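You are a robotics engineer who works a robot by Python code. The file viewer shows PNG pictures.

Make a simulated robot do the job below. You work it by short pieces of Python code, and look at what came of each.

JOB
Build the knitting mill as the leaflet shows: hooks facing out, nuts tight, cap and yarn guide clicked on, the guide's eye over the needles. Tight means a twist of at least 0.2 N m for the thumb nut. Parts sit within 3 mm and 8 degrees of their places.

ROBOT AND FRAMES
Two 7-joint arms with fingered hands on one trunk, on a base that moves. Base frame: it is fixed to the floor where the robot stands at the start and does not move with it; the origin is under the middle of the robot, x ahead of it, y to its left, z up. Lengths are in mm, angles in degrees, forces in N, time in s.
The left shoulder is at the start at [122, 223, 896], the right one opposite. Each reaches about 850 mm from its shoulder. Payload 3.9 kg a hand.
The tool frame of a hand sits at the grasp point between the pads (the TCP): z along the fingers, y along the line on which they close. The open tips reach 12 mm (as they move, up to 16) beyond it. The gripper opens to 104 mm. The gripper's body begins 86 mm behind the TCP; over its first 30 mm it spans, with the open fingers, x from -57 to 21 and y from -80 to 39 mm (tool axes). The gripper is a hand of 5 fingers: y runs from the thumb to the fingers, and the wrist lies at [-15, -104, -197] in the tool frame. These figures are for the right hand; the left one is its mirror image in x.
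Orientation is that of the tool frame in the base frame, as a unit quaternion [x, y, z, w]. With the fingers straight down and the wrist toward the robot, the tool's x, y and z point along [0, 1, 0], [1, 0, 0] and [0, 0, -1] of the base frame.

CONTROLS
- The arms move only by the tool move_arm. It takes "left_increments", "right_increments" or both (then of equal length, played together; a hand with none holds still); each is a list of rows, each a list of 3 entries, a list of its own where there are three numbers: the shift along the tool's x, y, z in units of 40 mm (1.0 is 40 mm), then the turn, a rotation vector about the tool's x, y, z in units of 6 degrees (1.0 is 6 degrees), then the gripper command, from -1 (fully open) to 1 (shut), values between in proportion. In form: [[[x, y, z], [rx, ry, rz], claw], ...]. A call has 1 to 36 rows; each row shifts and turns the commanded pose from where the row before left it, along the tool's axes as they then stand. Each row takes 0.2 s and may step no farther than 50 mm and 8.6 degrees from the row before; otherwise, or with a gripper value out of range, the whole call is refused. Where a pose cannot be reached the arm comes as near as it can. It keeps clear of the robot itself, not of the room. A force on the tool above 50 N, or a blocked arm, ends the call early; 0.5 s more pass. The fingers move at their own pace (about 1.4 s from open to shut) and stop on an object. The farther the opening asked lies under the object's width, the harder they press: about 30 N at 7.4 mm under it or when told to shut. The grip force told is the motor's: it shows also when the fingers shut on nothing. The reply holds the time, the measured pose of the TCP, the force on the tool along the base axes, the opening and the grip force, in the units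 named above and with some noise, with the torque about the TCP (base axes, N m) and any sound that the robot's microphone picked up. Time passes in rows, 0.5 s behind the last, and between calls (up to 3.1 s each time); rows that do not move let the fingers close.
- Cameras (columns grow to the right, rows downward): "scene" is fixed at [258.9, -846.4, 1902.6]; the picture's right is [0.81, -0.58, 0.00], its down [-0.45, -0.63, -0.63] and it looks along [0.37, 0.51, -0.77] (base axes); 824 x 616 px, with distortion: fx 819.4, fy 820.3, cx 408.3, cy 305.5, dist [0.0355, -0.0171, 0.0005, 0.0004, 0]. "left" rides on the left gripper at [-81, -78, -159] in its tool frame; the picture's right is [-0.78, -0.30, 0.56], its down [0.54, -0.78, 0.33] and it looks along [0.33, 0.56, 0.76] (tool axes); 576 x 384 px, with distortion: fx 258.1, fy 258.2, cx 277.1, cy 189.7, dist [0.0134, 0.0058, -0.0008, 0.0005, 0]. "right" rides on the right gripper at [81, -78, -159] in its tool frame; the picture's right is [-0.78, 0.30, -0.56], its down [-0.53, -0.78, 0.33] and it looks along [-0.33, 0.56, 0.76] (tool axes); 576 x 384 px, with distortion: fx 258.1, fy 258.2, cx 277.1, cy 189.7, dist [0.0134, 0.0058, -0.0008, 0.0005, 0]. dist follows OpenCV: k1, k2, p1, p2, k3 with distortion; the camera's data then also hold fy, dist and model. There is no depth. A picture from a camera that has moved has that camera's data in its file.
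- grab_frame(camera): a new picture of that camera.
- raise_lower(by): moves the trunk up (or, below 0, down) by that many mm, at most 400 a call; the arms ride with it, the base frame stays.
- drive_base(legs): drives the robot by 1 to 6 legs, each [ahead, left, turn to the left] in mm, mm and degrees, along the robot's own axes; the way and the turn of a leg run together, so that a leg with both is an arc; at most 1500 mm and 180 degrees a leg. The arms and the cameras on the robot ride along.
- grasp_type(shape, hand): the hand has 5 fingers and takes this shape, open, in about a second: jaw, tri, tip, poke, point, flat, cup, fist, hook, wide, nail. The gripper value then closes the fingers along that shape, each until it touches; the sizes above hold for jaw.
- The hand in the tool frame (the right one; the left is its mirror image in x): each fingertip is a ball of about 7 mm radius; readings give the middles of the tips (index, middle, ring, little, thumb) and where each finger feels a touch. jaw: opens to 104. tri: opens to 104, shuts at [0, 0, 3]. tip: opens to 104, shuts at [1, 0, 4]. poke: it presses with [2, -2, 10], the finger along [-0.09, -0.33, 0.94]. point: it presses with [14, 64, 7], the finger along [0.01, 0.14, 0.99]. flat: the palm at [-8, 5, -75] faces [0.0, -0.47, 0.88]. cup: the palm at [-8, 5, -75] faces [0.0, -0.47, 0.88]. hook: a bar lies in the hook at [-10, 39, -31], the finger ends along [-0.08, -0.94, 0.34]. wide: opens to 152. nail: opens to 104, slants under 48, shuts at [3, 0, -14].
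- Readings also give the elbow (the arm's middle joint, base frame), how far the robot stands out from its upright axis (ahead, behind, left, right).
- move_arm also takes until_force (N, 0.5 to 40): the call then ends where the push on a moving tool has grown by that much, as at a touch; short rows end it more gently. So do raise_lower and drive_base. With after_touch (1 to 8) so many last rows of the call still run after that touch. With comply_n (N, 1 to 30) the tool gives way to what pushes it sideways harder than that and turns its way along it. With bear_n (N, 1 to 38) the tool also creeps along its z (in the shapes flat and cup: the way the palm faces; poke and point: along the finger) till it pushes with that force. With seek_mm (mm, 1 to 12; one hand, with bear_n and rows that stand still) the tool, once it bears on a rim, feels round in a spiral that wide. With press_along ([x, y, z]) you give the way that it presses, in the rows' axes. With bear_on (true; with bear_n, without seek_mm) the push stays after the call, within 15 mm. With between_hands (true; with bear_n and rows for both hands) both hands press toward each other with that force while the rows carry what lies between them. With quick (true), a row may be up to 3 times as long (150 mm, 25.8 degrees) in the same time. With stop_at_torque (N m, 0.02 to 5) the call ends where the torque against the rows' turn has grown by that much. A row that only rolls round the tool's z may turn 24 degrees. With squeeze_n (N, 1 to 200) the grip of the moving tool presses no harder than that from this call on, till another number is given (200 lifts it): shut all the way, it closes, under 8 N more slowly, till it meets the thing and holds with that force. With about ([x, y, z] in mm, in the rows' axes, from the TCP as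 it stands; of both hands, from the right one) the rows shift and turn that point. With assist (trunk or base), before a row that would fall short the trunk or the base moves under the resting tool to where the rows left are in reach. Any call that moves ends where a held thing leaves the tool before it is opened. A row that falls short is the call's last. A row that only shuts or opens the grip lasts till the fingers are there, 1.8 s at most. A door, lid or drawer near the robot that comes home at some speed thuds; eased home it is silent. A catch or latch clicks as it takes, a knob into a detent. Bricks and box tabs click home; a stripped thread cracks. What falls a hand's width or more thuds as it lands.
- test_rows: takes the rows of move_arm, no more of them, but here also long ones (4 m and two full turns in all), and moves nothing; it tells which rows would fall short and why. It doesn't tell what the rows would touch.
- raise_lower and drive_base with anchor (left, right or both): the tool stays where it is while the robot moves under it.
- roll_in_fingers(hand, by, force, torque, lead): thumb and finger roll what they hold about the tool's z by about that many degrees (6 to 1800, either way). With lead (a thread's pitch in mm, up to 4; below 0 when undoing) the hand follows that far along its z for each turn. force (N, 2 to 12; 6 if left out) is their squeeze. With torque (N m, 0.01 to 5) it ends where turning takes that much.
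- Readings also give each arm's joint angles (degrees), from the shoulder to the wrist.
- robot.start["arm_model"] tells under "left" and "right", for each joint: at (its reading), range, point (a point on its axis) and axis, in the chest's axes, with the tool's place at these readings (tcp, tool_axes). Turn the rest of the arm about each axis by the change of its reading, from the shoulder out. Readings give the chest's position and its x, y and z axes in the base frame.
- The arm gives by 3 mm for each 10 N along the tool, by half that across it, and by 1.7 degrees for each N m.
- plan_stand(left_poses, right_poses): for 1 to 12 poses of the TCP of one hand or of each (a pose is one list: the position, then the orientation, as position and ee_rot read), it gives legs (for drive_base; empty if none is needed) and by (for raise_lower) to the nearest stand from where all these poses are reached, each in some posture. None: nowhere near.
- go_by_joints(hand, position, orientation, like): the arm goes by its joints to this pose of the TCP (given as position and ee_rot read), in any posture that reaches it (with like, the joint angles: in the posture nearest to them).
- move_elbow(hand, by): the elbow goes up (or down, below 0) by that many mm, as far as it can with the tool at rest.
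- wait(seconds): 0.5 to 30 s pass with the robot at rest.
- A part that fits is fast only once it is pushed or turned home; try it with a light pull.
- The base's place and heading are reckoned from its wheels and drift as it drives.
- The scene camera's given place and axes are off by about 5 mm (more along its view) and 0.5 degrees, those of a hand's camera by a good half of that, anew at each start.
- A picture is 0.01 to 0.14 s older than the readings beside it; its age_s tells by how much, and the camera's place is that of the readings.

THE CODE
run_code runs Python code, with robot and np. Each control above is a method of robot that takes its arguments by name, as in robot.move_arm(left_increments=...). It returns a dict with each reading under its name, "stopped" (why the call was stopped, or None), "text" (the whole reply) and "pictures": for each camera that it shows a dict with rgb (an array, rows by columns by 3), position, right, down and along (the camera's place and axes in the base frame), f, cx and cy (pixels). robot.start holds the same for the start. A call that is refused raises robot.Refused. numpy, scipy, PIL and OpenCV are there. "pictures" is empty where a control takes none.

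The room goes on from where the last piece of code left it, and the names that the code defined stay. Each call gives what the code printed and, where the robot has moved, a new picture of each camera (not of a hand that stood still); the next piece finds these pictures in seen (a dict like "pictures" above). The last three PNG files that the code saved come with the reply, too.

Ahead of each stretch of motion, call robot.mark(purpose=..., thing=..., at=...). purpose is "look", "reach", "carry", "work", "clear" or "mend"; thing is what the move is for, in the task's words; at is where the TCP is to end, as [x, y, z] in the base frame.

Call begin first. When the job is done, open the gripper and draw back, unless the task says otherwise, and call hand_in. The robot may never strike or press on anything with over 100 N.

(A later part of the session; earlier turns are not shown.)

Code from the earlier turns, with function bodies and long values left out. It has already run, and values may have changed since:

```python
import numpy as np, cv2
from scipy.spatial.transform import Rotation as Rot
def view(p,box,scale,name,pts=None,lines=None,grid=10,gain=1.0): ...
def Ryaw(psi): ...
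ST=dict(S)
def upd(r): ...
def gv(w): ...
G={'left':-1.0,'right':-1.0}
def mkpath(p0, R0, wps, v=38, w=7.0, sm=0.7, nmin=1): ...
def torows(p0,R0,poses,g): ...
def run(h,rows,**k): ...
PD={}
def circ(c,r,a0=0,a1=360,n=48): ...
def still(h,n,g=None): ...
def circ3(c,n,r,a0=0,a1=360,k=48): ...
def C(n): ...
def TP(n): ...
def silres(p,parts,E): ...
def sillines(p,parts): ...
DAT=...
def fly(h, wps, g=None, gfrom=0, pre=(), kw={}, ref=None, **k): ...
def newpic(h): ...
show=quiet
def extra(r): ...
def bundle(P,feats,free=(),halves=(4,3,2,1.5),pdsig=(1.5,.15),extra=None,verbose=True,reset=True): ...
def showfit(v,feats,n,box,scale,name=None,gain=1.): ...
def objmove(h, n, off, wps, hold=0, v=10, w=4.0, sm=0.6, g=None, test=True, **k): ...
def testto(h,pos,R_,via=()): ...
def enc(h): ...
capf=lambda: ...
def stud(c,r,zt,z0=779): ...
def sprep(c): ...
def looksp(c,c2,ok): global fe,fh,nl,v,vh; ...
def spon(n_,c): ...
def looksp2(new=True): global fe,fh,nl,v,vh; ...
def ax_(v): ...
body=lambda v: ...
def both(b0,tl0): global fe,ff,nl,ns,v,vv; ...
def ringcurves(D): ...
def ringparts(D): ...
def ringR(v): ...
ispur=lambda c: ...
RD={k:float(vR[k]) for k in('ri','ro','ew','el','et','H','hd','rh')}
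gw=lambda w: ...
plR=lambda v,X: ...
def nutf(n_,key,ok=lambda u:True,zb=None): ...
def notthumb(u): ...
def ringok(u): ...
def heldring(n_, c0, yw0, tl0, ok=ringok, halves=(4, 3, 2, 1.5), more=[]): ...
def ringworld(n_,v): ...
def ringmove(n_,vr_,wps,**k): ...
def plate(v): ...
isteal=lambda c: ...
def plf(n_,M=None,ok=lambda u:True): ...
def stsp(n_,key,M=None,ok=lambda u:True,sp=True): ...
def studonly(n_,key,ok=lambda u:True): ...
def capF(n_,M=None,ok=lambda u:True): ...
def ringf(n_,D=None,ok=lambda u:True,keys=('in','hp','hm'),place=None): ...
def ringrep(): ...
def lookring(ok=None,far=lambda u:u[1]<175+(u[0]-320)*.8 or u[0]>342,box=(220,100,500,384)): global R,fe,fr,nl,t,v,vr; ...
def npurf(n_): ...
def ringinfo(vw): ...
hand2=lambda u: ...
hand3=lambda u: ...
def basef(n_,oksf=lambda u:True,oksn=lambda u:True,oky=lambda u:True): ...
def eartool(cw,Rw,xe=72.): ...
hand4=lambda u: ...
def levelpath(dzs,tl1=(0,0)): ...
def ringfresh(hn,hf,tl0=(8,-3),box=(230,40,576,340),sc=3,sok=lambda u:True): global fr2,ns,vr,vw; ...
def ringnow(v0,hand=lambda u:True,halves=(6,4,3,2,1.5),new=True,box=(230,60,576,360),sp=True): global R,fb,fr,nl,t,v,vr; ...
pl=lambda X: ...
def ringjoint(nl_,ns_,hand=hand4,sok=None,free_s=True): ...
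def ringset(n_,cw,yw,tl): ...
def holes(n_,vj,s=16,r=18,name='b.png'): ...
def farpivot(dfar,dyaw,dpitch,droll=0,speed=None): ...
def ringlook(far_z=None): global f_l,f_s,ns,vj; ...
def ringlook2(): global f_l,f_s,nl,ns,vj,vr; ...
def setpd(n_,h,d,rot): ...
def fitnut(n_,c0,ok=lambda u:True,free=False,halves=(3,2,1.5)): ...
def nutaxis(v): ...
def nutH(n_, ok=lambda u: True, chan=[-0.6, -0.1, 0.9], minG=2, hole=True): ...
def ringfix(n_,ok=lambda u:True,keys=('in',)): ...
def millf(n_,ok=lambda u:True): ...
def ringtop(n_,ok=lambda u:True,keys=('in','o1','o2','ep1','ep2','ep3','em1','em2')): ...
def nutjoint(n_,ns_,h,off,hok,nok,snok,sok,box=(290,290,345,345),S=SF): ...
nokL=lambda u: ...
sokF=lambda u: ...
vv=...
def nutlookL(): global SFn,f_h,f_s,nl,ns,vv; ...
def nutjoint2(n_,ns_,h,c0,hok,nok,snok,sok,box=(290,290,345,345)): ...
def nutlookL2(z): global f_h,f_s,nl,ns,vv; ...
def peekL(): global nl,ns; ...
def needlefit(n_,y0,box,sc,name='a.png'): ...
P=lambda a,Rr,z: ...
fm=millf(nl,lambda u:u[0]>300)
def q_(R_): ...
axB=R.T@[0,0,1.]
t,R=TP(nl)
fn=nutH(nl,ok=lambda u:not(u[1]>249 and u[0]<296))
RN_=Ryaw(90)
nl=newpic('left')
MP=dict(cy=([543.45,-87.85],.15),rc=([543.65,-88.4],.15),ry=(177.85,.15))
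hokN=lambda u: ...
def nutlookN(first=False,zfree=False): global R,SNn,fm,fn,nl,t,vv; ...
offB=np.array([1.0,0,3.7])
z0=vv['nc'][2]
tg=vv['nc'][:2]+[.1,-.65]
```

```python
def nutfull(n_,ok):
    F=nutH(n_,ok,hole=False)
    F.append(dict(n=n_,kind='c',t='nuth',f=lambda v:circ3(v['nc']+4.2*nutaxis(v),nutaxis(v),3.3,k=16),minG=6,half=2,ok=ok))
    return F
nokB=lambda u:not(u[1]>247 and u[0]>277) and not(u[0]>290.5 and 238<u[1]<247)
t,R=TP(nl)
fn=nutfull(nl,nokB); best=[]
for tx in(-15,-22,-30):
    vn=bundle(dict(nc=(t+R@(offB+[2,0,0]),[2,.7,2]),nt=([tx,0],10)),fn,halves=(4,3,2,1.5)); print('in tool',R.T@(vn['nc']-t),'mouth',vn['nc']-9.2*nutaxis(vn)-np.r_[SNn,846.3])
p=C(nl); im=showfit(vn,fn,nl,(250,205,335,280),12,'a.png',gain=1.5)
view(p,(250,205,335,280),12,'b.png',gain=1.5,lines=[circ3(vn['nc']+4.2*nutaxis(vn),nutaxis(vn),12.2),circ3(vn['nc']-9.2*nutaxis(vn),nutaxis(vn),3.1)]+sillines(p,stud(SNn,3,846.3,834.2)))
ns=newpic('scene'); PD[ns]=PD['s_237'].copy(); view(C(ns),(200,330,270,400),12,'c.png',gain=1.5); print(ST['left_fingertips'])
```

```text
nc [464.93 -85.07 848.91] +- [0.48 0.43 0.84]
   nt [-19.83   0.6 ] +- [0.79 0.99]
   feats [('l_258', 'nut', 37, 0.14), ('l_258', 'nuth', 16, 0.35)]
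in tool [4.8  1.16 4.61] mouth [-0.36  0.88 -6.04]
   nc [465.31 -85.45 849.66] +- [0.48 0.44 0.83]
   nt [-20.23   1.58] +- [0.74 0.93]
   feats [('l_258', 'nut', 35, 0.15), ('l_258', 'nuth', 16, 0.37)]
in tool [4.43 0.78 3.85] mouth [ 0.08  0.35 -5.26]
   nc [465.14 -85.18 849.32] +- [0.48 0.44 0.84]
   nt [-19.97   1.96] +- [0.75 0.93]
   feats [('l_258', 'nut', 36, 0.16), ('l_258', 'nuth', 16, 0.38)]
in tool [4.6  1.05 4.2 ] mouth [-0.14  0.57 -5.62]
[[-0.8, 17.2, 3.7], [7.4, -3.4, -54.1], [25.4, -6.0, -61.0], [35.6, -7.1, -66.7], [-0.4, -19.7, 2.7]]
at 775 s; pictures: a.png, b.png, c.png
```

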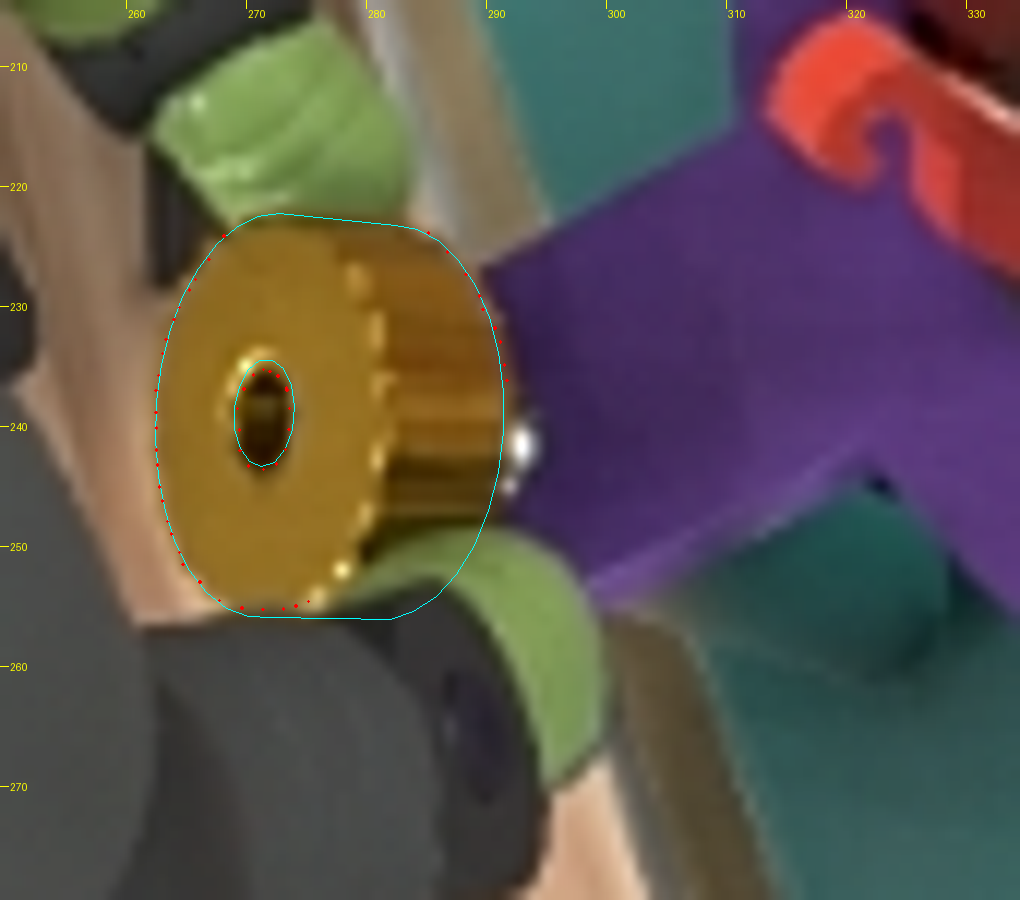

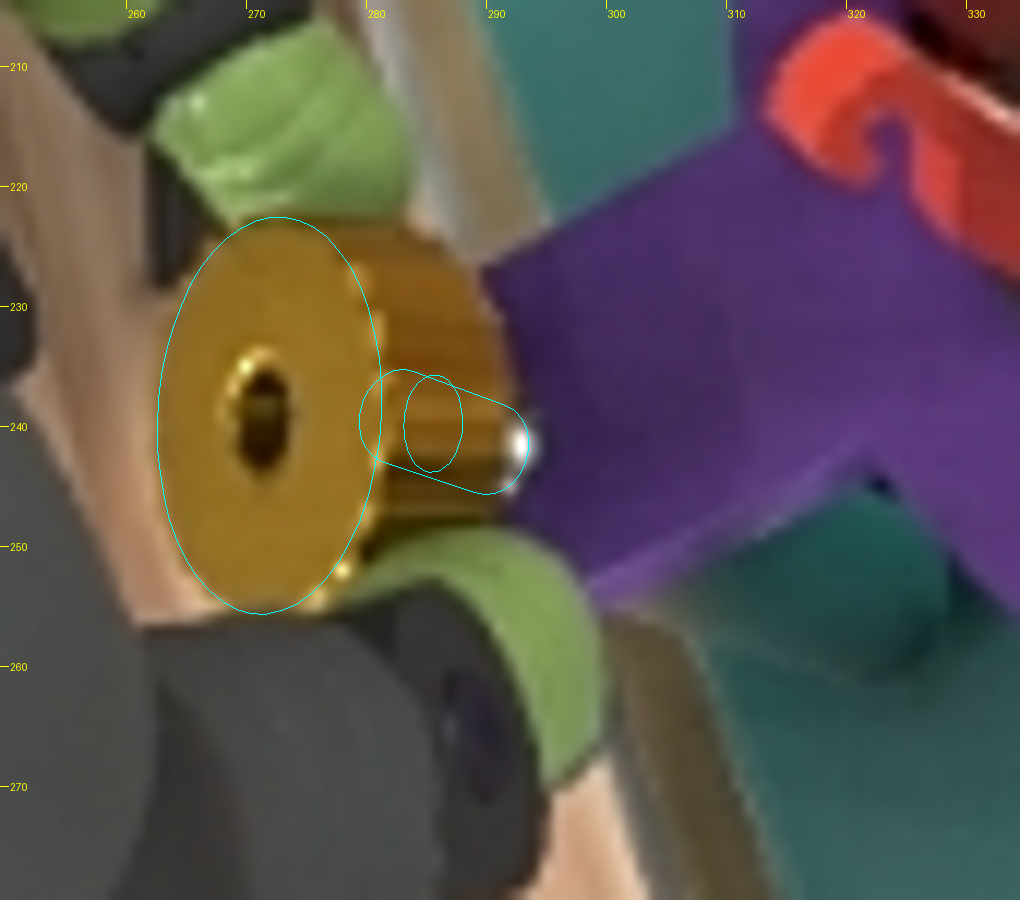

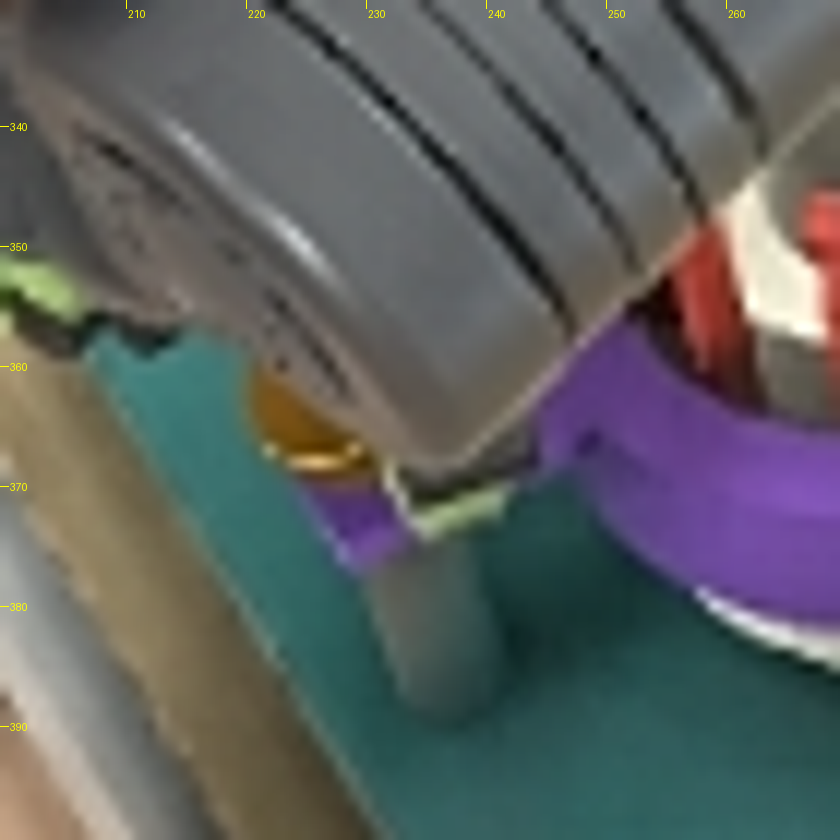

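```python
robot.mark(purpose='mend',thing='thumb nut',at=[468,-86,852])
t,R=TP(nl)
ps=mkpath(t,R,[(t+[3.4,-.3,-.3],R)],v=.8); r=run('left',torows(t,R,ps,1.0),until_force=3.5)
def nutlookN2(txs=(0,-10,-20),c0=None):
    global nl,vv,fm,fn,SNn,t,R,vn
    import io,contextlib
    n0=nl; nl=newpic('left'); PD[nl]=PD[n0].copy(); fm=millf(nl,hokN)
    v=bundle(MP,fm,free=[nl],halves=(6,4,3,2,1.5),pdsig=(6,.6),reset=False,verbose=False); t,R=TP(nl); print(t,t-enc('left')[0],R[:,2])
    SNn=v['rc']+Rot.from_euler('z',v['ry'],degrees=True).as_matrix()[:2,:2]@[RD['hd'],0]+[-.2,0]
    ok=(lambda u:not(u[1]>247 and u[0]>277)) if ST['left_gripper_width']<27 else (lambda u:True)
    best=None
    for tx in txs:
        for z in ((849.3,846.7) if c0 is None else c0):
            fn=nutfull(nl,ok)
            vn=bundle(dict(nc=(np.r_[SNn+[9.2*np.sin(np.radians(tx)),0],z],[1,1,2]),nt=([tx,0],8)),fn,halves=(4,3,2,1.5),verbose=False)
            e=silres(C(nl),fn[0]['f'](vn),fn[0]['E']); sc_=(abs(e)<.3).sum()
            if best is None or sc_>best[0]: best=(sc_,vn,fn)
    _,vn,fn=best; vv={**v,**vn}
    print('nc',vn['nc'],'tilt',vn['nt'],'in tool',R.T@(vn['nc']-t),'mouth',vn['nc']-9.2*nutaxis(vn)-np.r_[SNn,846.3],best[0])
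    showfit(vv,fm+fn,nl,(250,205,335,280),12,'a.png',gain=1.5)
nutlookN2()
```

```text
left [468.04 -86.77 850.63] yaw 89.0 F [0.7, 0.5, 0.3] w 19.4 grip 2.7 q [ 160   15 -116  106  122 -109  163] 
  >> left_touch: [[0.8, 12.9, 3.5], -, -, -, [2.1, -13.1, 3.3]]
[472.41 -86.63 852.27] [ 5.89 -3.34  2.15] [-0.01  0.   -1.  ]
nc [467.52 -86.09 848.3 ] tilt [-7.78 -2.18] in tool [4.85 0.56 4.01] mouth [ 0.25  0.29 -7.11] 37
at 776 s; pictures: scene, a.png
```

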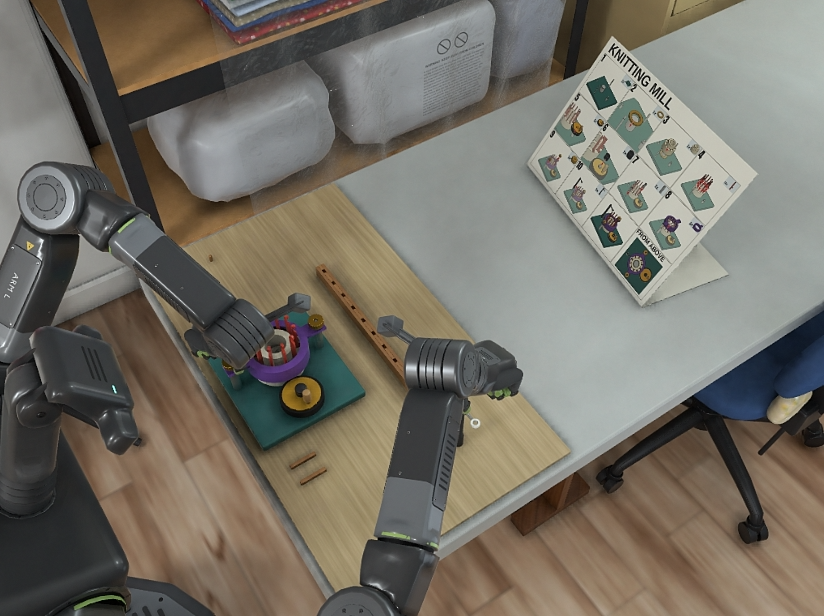

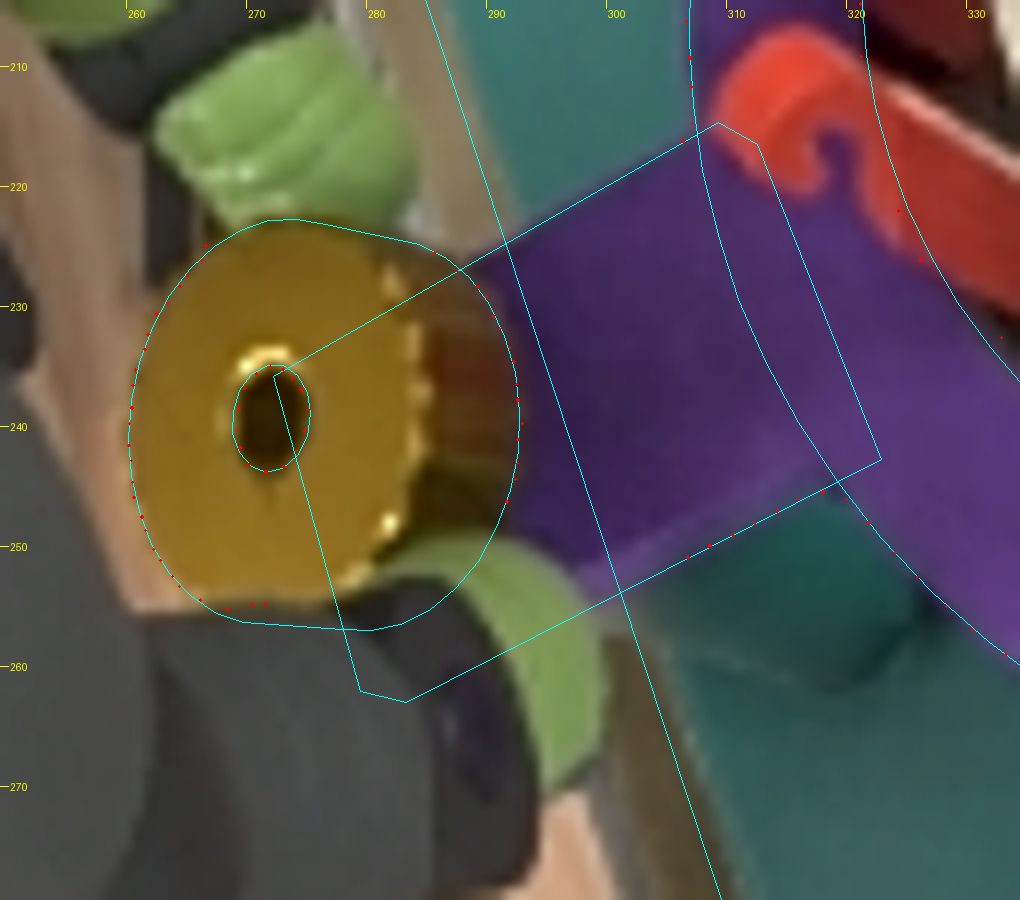

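```python
t,R=TP(nl); ps=mkpath(t,R,[(t+[-3.9,-.6,-1.8],R)],v=2.)
r=run('left',still('left',2,gv(33))+torows(t,R,ps,gv(33)))
nutlookN2(txs=(0,-6),c0=(848,846.7))
```

```text
left [464.73 -88.67 848.82] yaw 89.0 F [-0.2, -0.2, -1.3] w 31.7 grip 0.0 q [ 160   15 -115  107  122 -109  164] 
[469.79 -88.19 850.49] [ 6.45 -3.17  1.68] [-0.01  0.   -1.  ]
nc [468.78 -86.2  847.3 ] tilt [-0.5   0.71] in tool [0.96 1.98 3.22] mouth [ 0.33 -0.36 -8.2 ] 57
at 778 s; pictures: scene, left, a.png
```

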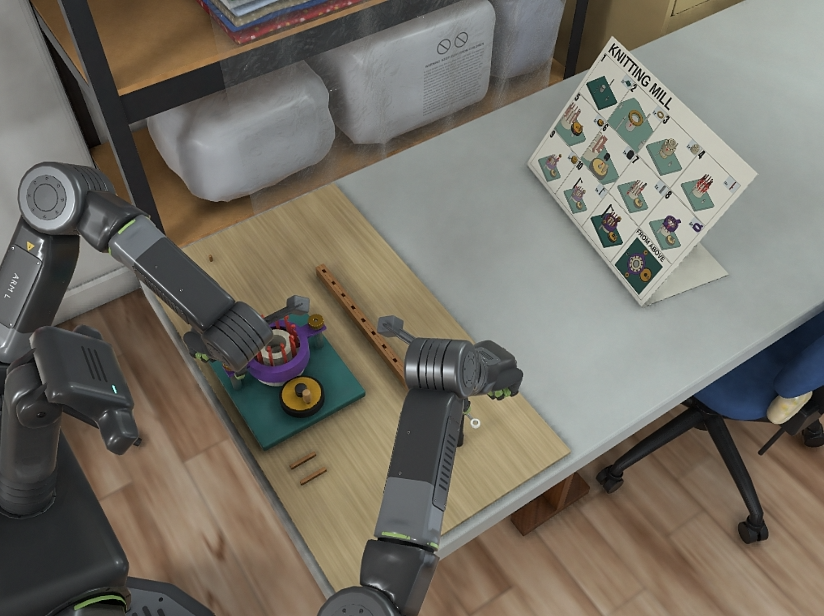

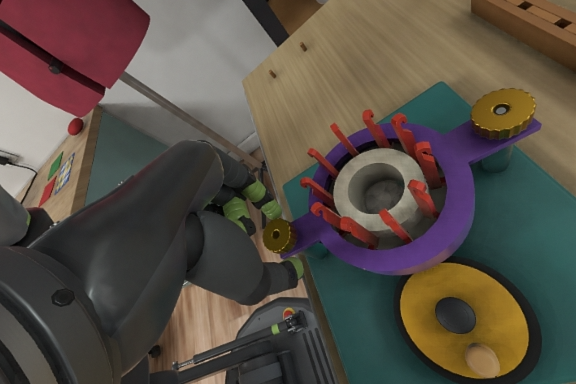

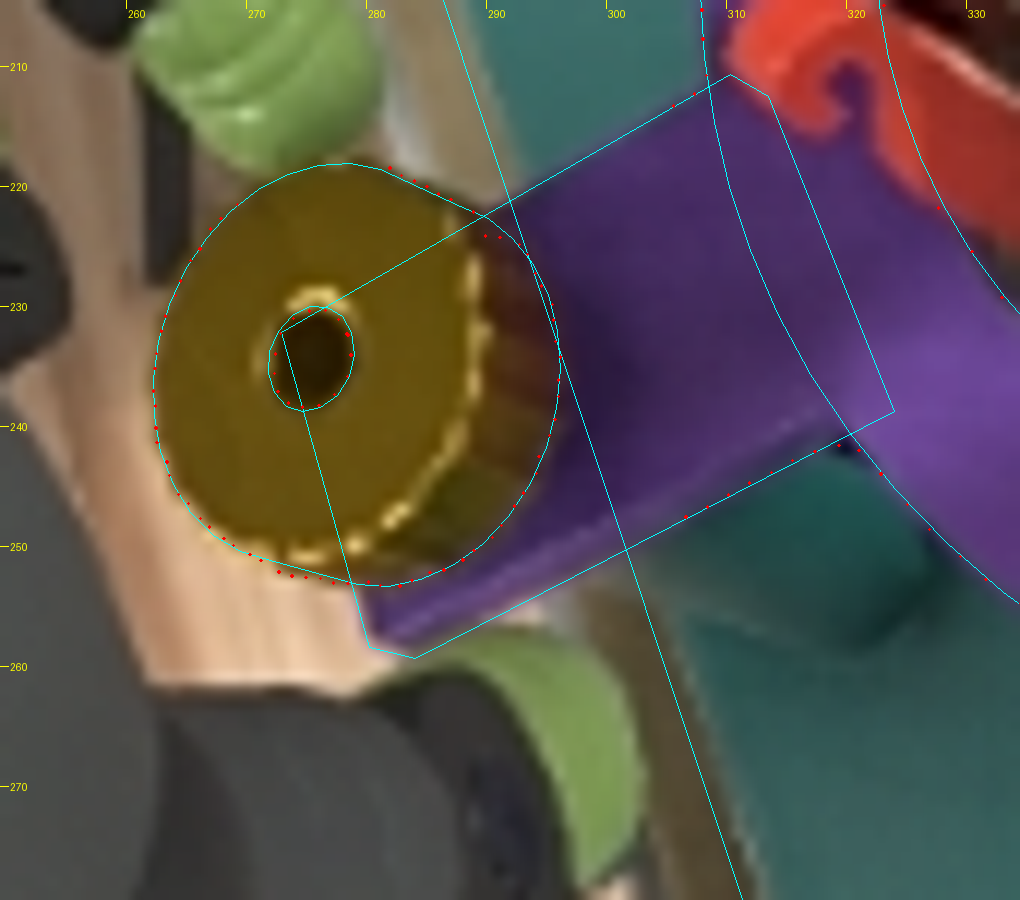

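```python
robot.mark(purpose='work',thing='thumb nut',at=[464,-88,846])
r=run('left',[[[.55/40,.3/40,0],[0,0,0],gv(31)]]*2)
r=upd(robot.roll_in_fingers(hand='left',by=1080,force=6,torque=0.08,lead=1.0)); show('left'); extra(r); print(r['left_wrist_torque']); G['left']=gv(ST['left_gripper_width'])
nutlookN2(txs=(0,),c0=(844,846.7))
```

```text
left [463.55 -87.6  850.41] yaw 89.0 F [-0.7, 1.0, -0.5] w 29.8 grip 0.1 q [ 160   16 -115  107  123 -109  164] 
left [463.63 -88.09 847.07] yaw 88.9 F [-0.2, -0.2, 0.4] w 29.8 grip 0.1 q [ 160   16 -116  107  122 -108  164] 
  >> left_mean force: [-0.6, 0.41, 0.21] | right_mean force: [0.18, -0.1, 0.15] | fingers rolled: 1080.0 | strokes: 30
[-0.01, 0.04, 0.03]
[467.12 -86.66 847.96] [ 4.44 -2.62  1.22] [-0.01  0.01 -1.  ]
nc [467.85 -85.48 843.16] tilt [0.07 0.02] in tool [-0.78  1.14  4.8 ] mouth [  0.19  -0.2  -12.34] 53
at 840 s; pictures: scene, a.png
```

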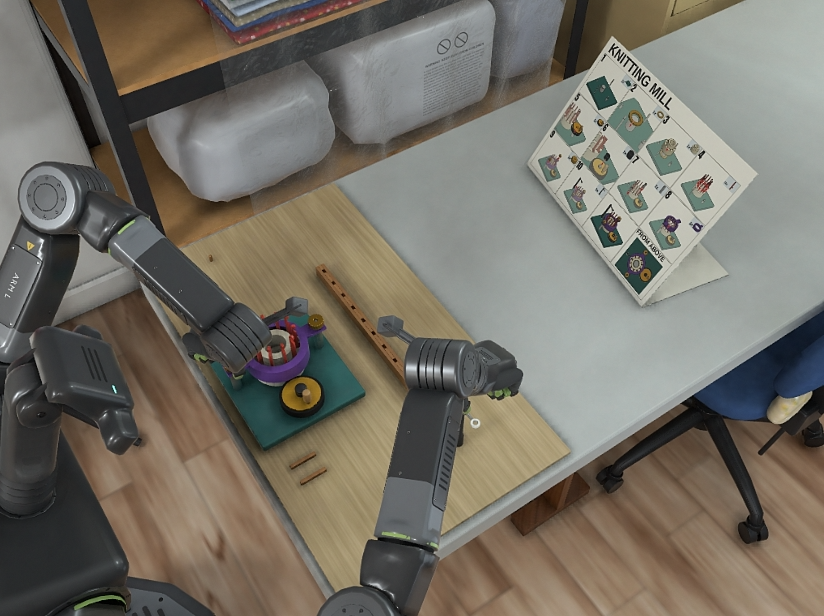

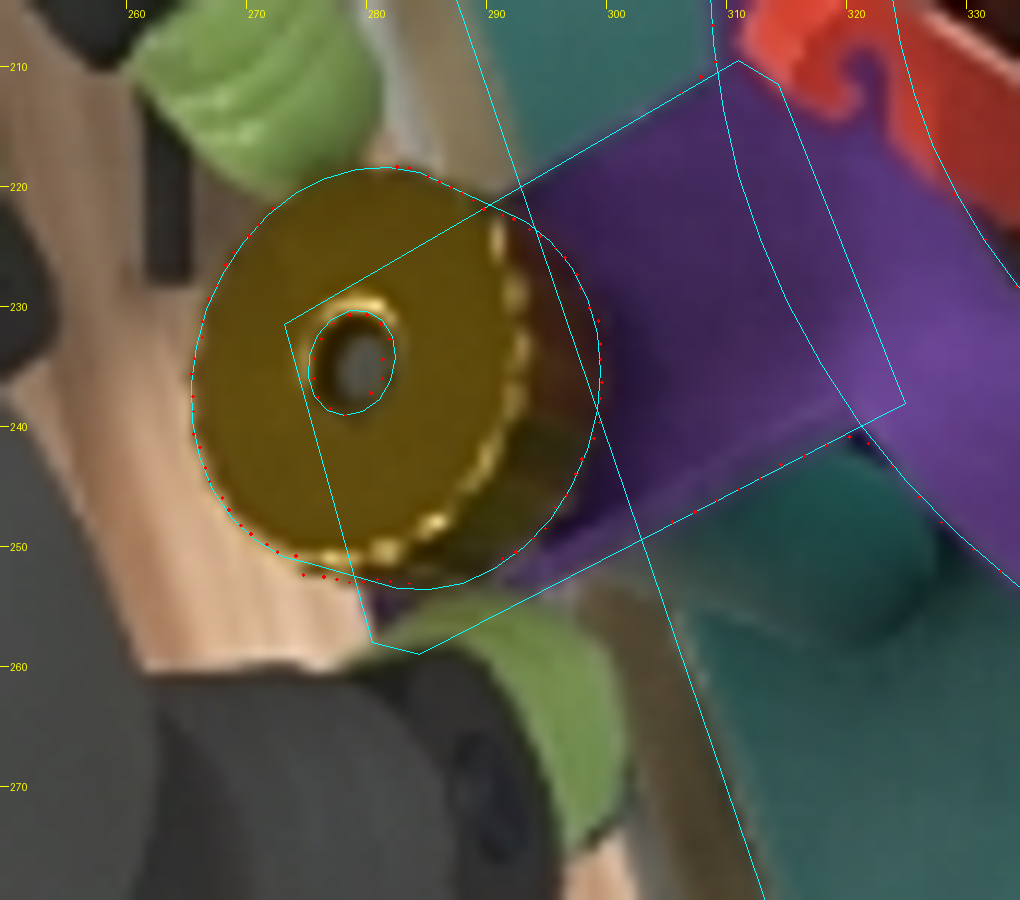

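```python
r=upd(robot.roll_in_fingers(hand='left',by=720,force=6,torque=0.08,lead=1.0)); show('left'); extra(r); print(r['left_wrist_torque']); G['left']=gv(ST['left_gripper_width'])
nutlookN2(txs=(0,),c0=(843,))
```

```text
left [460.4  -88.9  848.75] yaw 88.2 F [0.3, 0.1, -0.1] w 41.9 grip 0.2 q [ 160   16 -115  108  122 -109  164] the twist at the wrist rose to the torque asked for
  >> fingers rolled: 217.0 | strokes: 7 | stopped: the twist at the wrist rose to the torque asked for
[0.05, 0.05, -0.01]
[465.53 -87.57 849.29] [ 5.41 -2.35  1.42] [-0.01  0.01 -1.  ]
nc [468.05 -85.7  843.34] tilt [0.01 0.06] in tool [-2.55  1.89  5.94] mouth [  0.39  -0.46 -12.16] 56
at 867 s; pictures: scene, left, a.png
```

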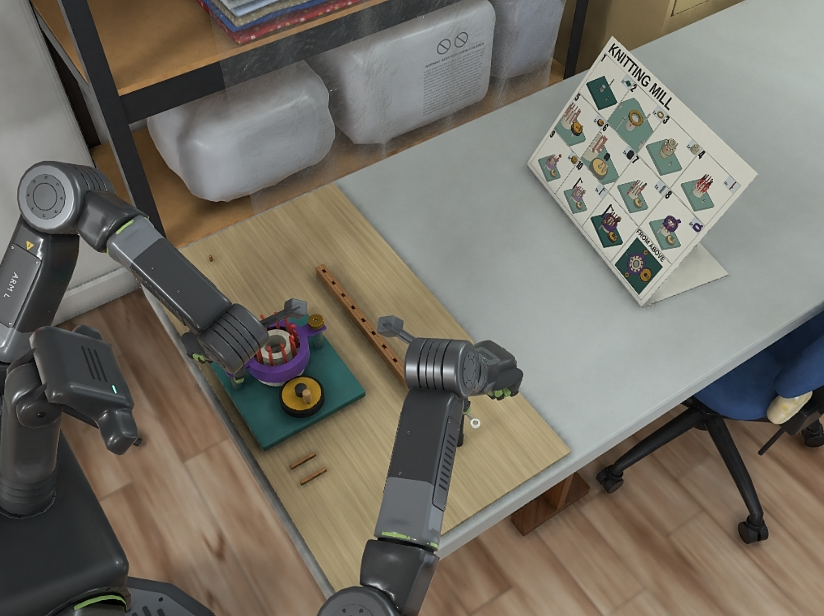

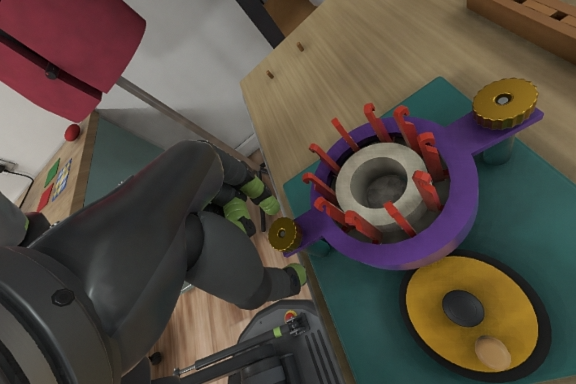

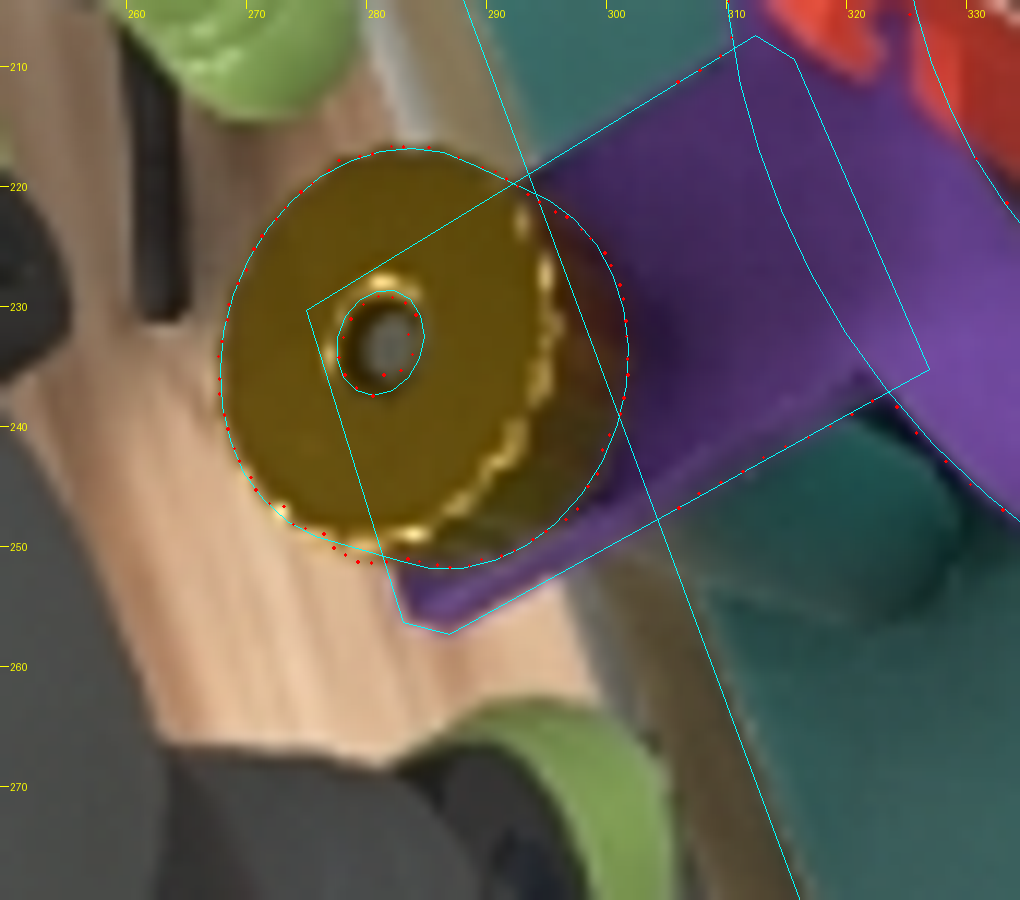

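```python
rows=[[[-.75/40,.15/40,.85/40],[0,0,0],gv(w_)] for w_ in(37,33,31)]+still('left',3,1.0)
r=run('left',rows,squeeze_n=30); print(r['left_wrist_torque'],r['left_fingertips'])
peekL()
```

```text
left [464.9  -88.57 848.53] yaw 88.1 F [0.3, -0.7, 0.8] w 23.2 grip 21.0 q [ 159   16 -115  107  122 -109  163] 
  >> left_mean force: [0.07, -0.35, 0.14] | left_touch: [[-0.1, 12.9, 2.8], -, -, -, [-0.1, -12.6, 2.1]] | right_mean force: [-0.03, 0.17, -0.03]
[0.03, 0.0, -0.02] [[0.2, 16.8, 2.4], [9.6, -4.2, -58.2], [25.1, -4.5, -63.5], [36.6, -5.6, -69.3], [0.5, -17.2, 2.1]]
at 868 s; pictures: scene, left, a.png
```

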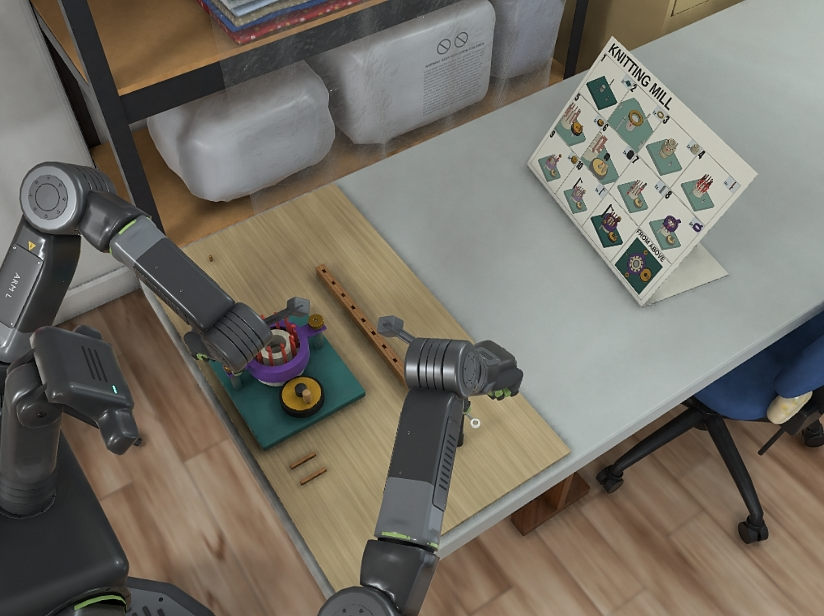

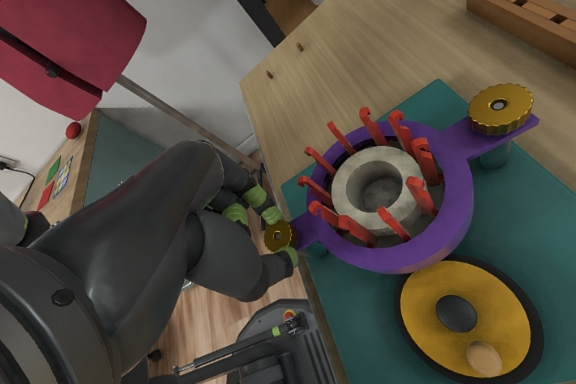

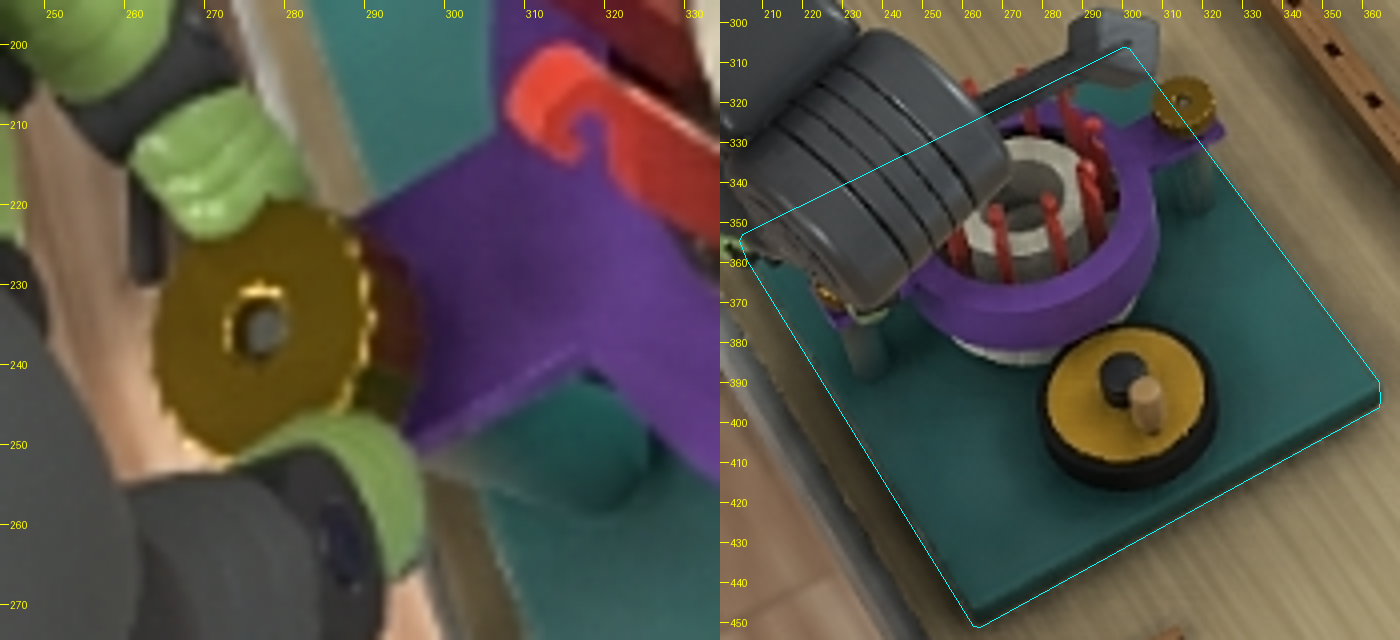

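```python
rows=still('left',1)+[[[(.17 if i<12 else .08)/40,0,(.25 if i<4 else 0)/40],[0,0,2/6],1.0] for i in range(20)]+still('left',2)
print(robot.test_rows(left_increments=rows)['text'])
r=run('left',rows,stop_at_torque=.31,about=[0,1.3,4]); print(r['left_wrist_torque'],r['left_fingertips'])
peekL()
```

```text
every row is in reach
left fingertips at the last pose, as now bent (base frame): [[472.0, -74.0, 841.0], [452.0, -85.0, 902.0], [440.0, -75.0, 909.0], [431.0, -69.0, 914.0], [450.0, -99.0, 842.0]]
left [461.37 -87.11 846.32] yaw 48.9 F [4.4, -3.2, 0.0] w 21.9 grip 30.7 q [ 160   25 -108  123  104 -101  136] 
  >> left_mean force: [3.75, -3.21, 1.56] | left_touch: [[-1.1, 12.6, 3.3], -, -, -, [-0.8, -11.9, 1.3]] | right_mean force: [-0.26, 0.07, 0.14]
[0.06, 0.01, 0.28] [[-1.1, 17.7, 2.8], [8.8, -2.1, -58.7], [25.7, -4.3, -65.9], [36.8, -5.1, -71.4], [-0.6, -16.1, 2.3]]
at 874 s; pictures: scene, left, a.png
```

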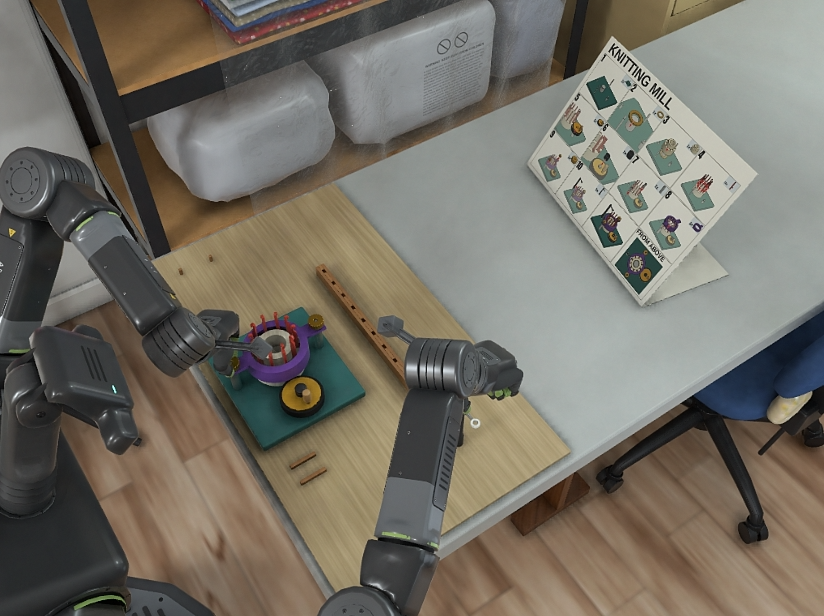

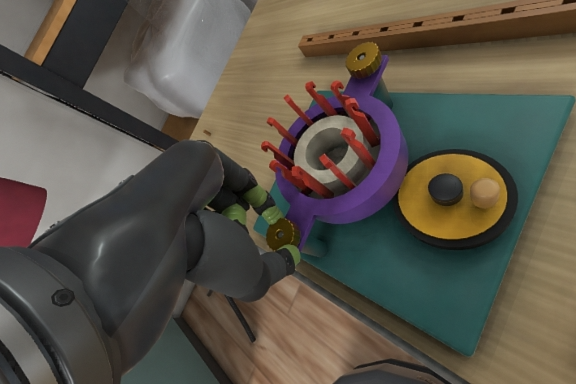

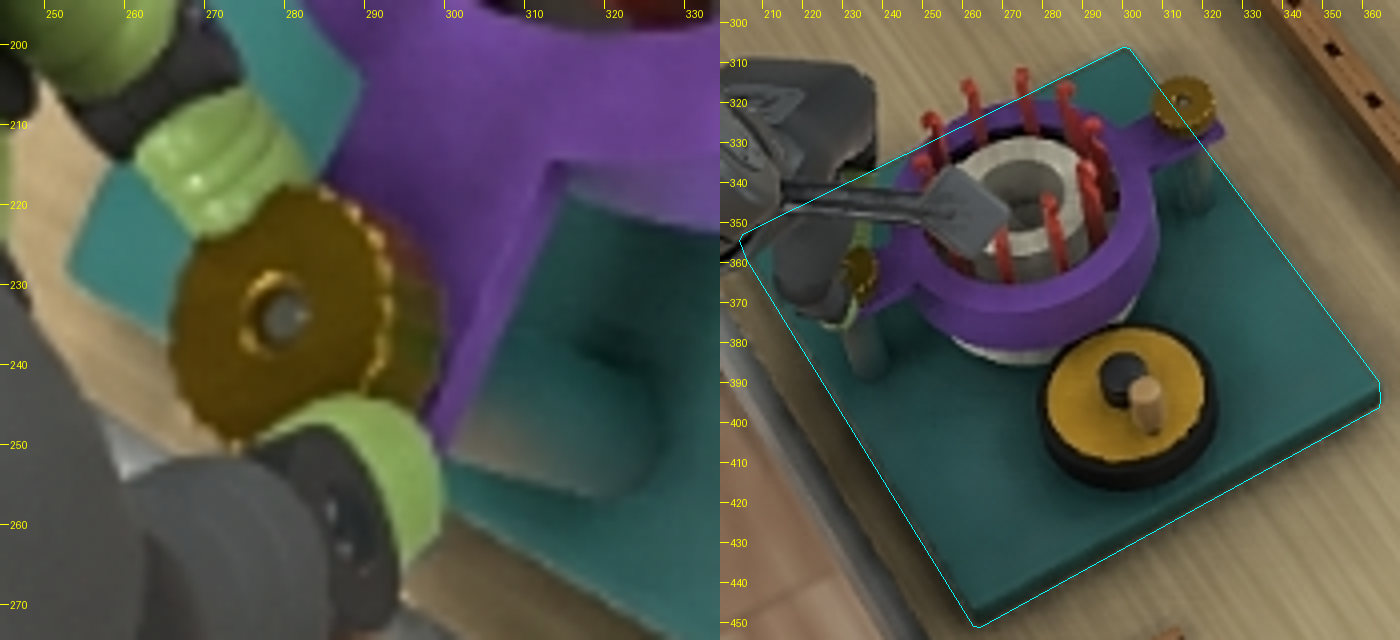

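```python
rows=[[[-.3/40,0,0],[0,0,1.7/6],1.0] for i in range(3)]+still('left',1)
r=run('left',rows,stop_at_torque=.12,about=[0,1.3,4]); print(r['left_wrist_torque'],r['left_fingertips'])
peekL()
```

```text
left [461.55 -87.39 846.38] yaw 43.9 F [1.2, -1.7, 2.8] w 22.1 grip 30.4 q [ 160   26 -107  124  101 -100  132] 
  >> left_touch: [[-2.1, 12.7, 3.1], -, -, -, [1.4, -12.4, 1.7]]
[0.01, -0.05, 0.31] [[-1.3, 17.0, 3.5], [8.8, -2.1, -58.7], [25.7, -4.3, -65.9], [36.8, -5.1, -71.4], [0.8, -15.7, 1.8]]
at 875 s; pictures: scene, left, a.png
```

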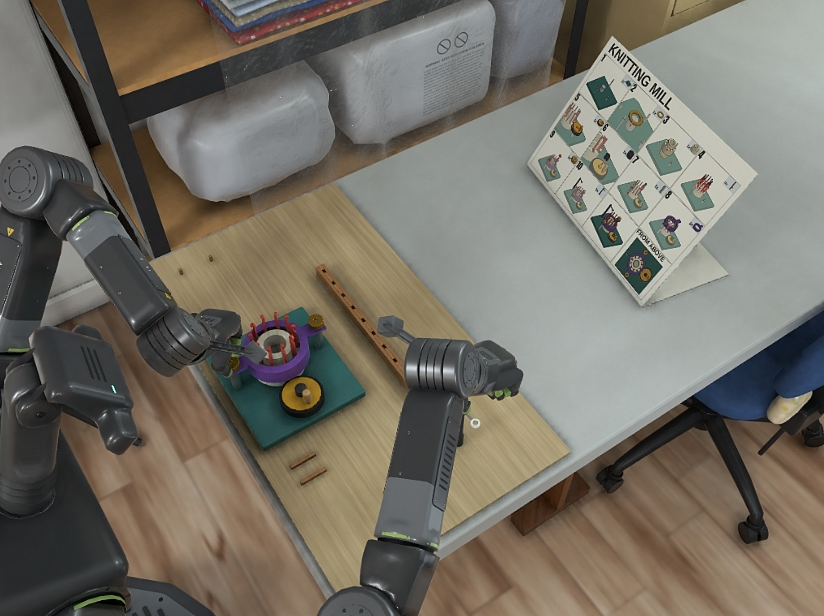

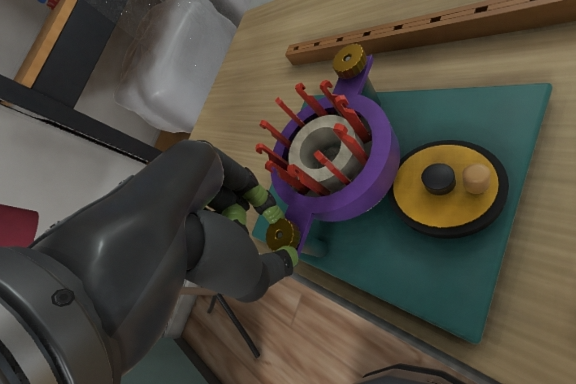

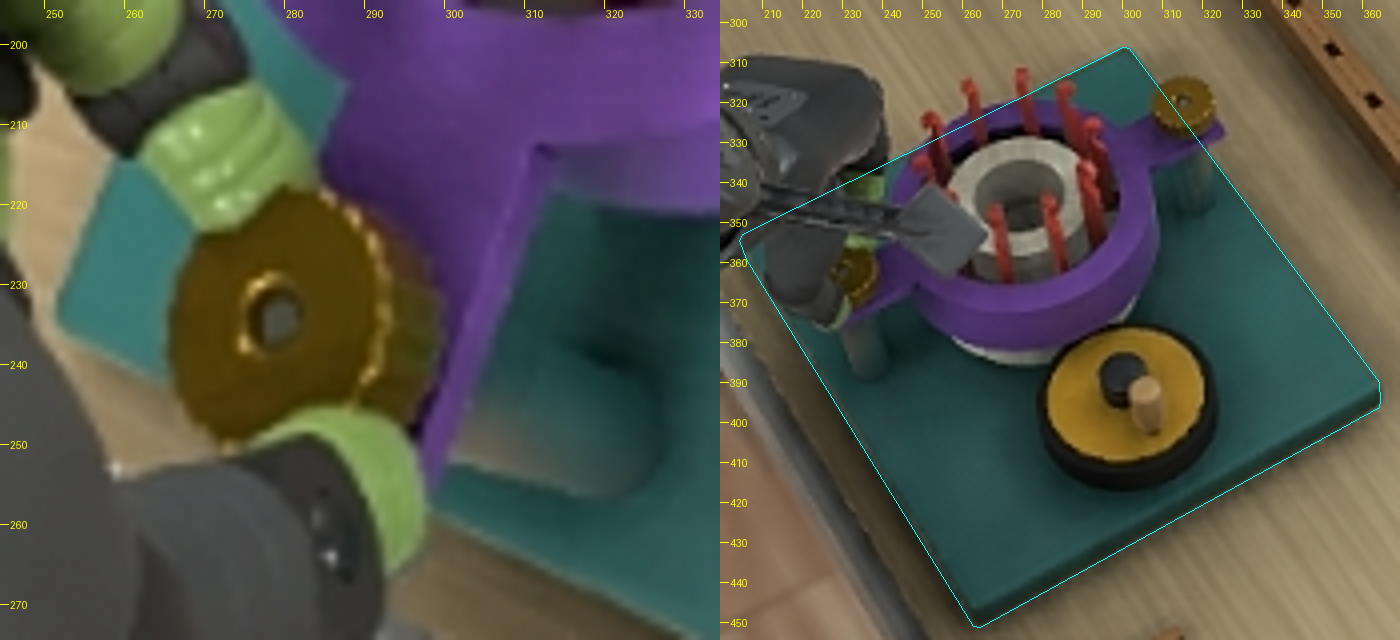

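```python
robot.mark(purpose='clear',thing='thumb nut',at=[461,-87,895])
r=run('left',still('left',2,gv(38)))
for psi in (-15,0,12,25,35):
    print('R peg',psi,robot.plan_stand(right_poses=[[541,-10,z]+q_(Ryaw(psi)) for z in(878,930)])['text'].replace('\n',' '))
for psi in (-25,-12,0,12):
    print('L guide',psi,robot.plan_stand(left_poses=[[699,-369,z]+q_(Ryaw(psi)) for z in(858,900)]+[[541,-14,z]+q_(Ryaw(psi)) for z in(878,930)])['text'].replace('\n',' '))
```

```text
left [462.27 -87.22 845.38] yaw 43.3 F [0.2, 0.7, 0.6] w 35.7 grip 0.1 q [ 160   26 -107  124  101 -100  131] 
  >> left_mean force: [0.6, -0.53, 0.6] | right_mean force: [0.01, 0.12, -0.26]
R peg -15 legs: [[0.0, 75.0, 0.0], [0.0, 0.0, 15.0]] by: 0.0
R peg 0 legs: [[0.0, 0.0, 15.0]] by: 0.0
R peg 12 legs: [[0.0, 0.0, 15.0]] by: 0.0
R peg 25 legs: [[0.0, 75.0, 0.0]] by: 0.0
R peg 35 legs: [[0.0, 75.0, 0.0]] by: 0.0
L guide -25 legs: [[150.0, 0.0, 0.0]] by: 0.0
L guide -12 legs: [[75.0, -150.0, 0.0]] by: 0.0
L guide 0 legs: [[150.0, -75.0, 0.0]] by: 0.0
L guide 12 legs: [[75.0, -150.0, 0.0]] by: 0.0
at 877 s; pictures: scene, left
```

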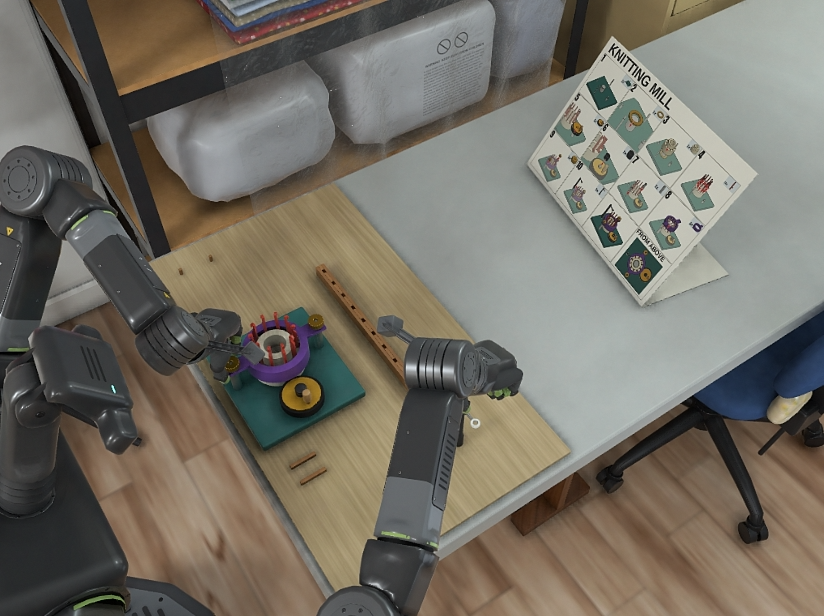

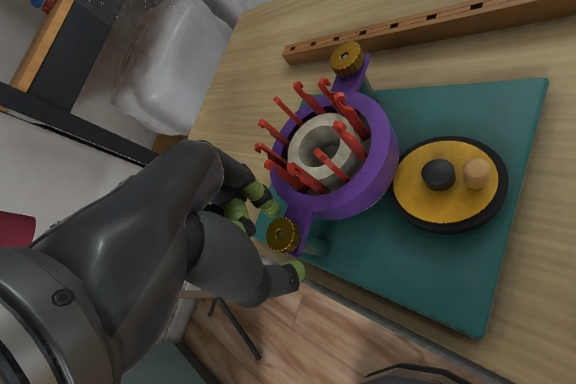

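```python
t0,R0=enc('left'); d=np.array([5.3,-2.6,1.6]); DAT.append(('left',Ryaw(60),d))
robot.mark(purpose='clear',thing='thumb nut',at=[557,165,890])
r=fly('left',[(t0+d+[-2,0,28],R0,14),(t0+d+[-4,15,62],Ryaw(40)),([510,70,915],Ryaw(-10)),([560,170,890],Ryaw(-60))],v=34,w=7.5)
nl=newpic('left'); nr=newpic('right'); ns=newpic('scene'); PD[ns]=PD['s_237'].copy()
def leanRr(psi,a): return Rot.from_euler('x',a,degrees=True).as_matrix()@Ryaw(psi)
print(leanRr(0,15)[:,2])
for psi in (0,12,25):
    for a in (0,10,15,20,25):
        Rg=leanRr(psi,a)
        print(psi,a,testto('right',[541,-10,880],Rg,via=[(np.array([697,-365,862.]),Rg),(np.array([697,-365,915.]),Rg),(np.array([665,-100,915.]),Rg),(np.array([630,-15,915.]),Rg),(np.array([541,-10,912.]),Rg)])[:150])
```

```text
left [559.88 164.28 888.68] yaw -60.3 F [-0.4, 0.2, 0.0] w 35.7 grip 0.0 q [134  71 -85  84 120 -88 -39] 
[ 0.    0.26 -0.97]
0 0 right hand would fall short: row 4, 5 (row 4: the arm would meet the robot's body; short by 38.0 mm and 0.0 degrees; another posture of the arm reache
0 10 every row is in reach
0 15 every row is in reach
0 20 every row is in reach
0 25 every row is in reach
12 0 right hand would fall short: row 4 (row 4: the arm would meet the robot's body; short by 11.0 mm and 0.0 degrees; another posture of the arm reaches t
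12 10 every row is in reach
12 15 every row is in reach
12 20 every row is in reach
12 25 every row is in reach
25 0 every row is in reach
25 10 every row is in reach
25 15 every row is in reach
25 20 every row is in reach
25 25 every row is in reach
at 882 s; pictures: scene, left
```

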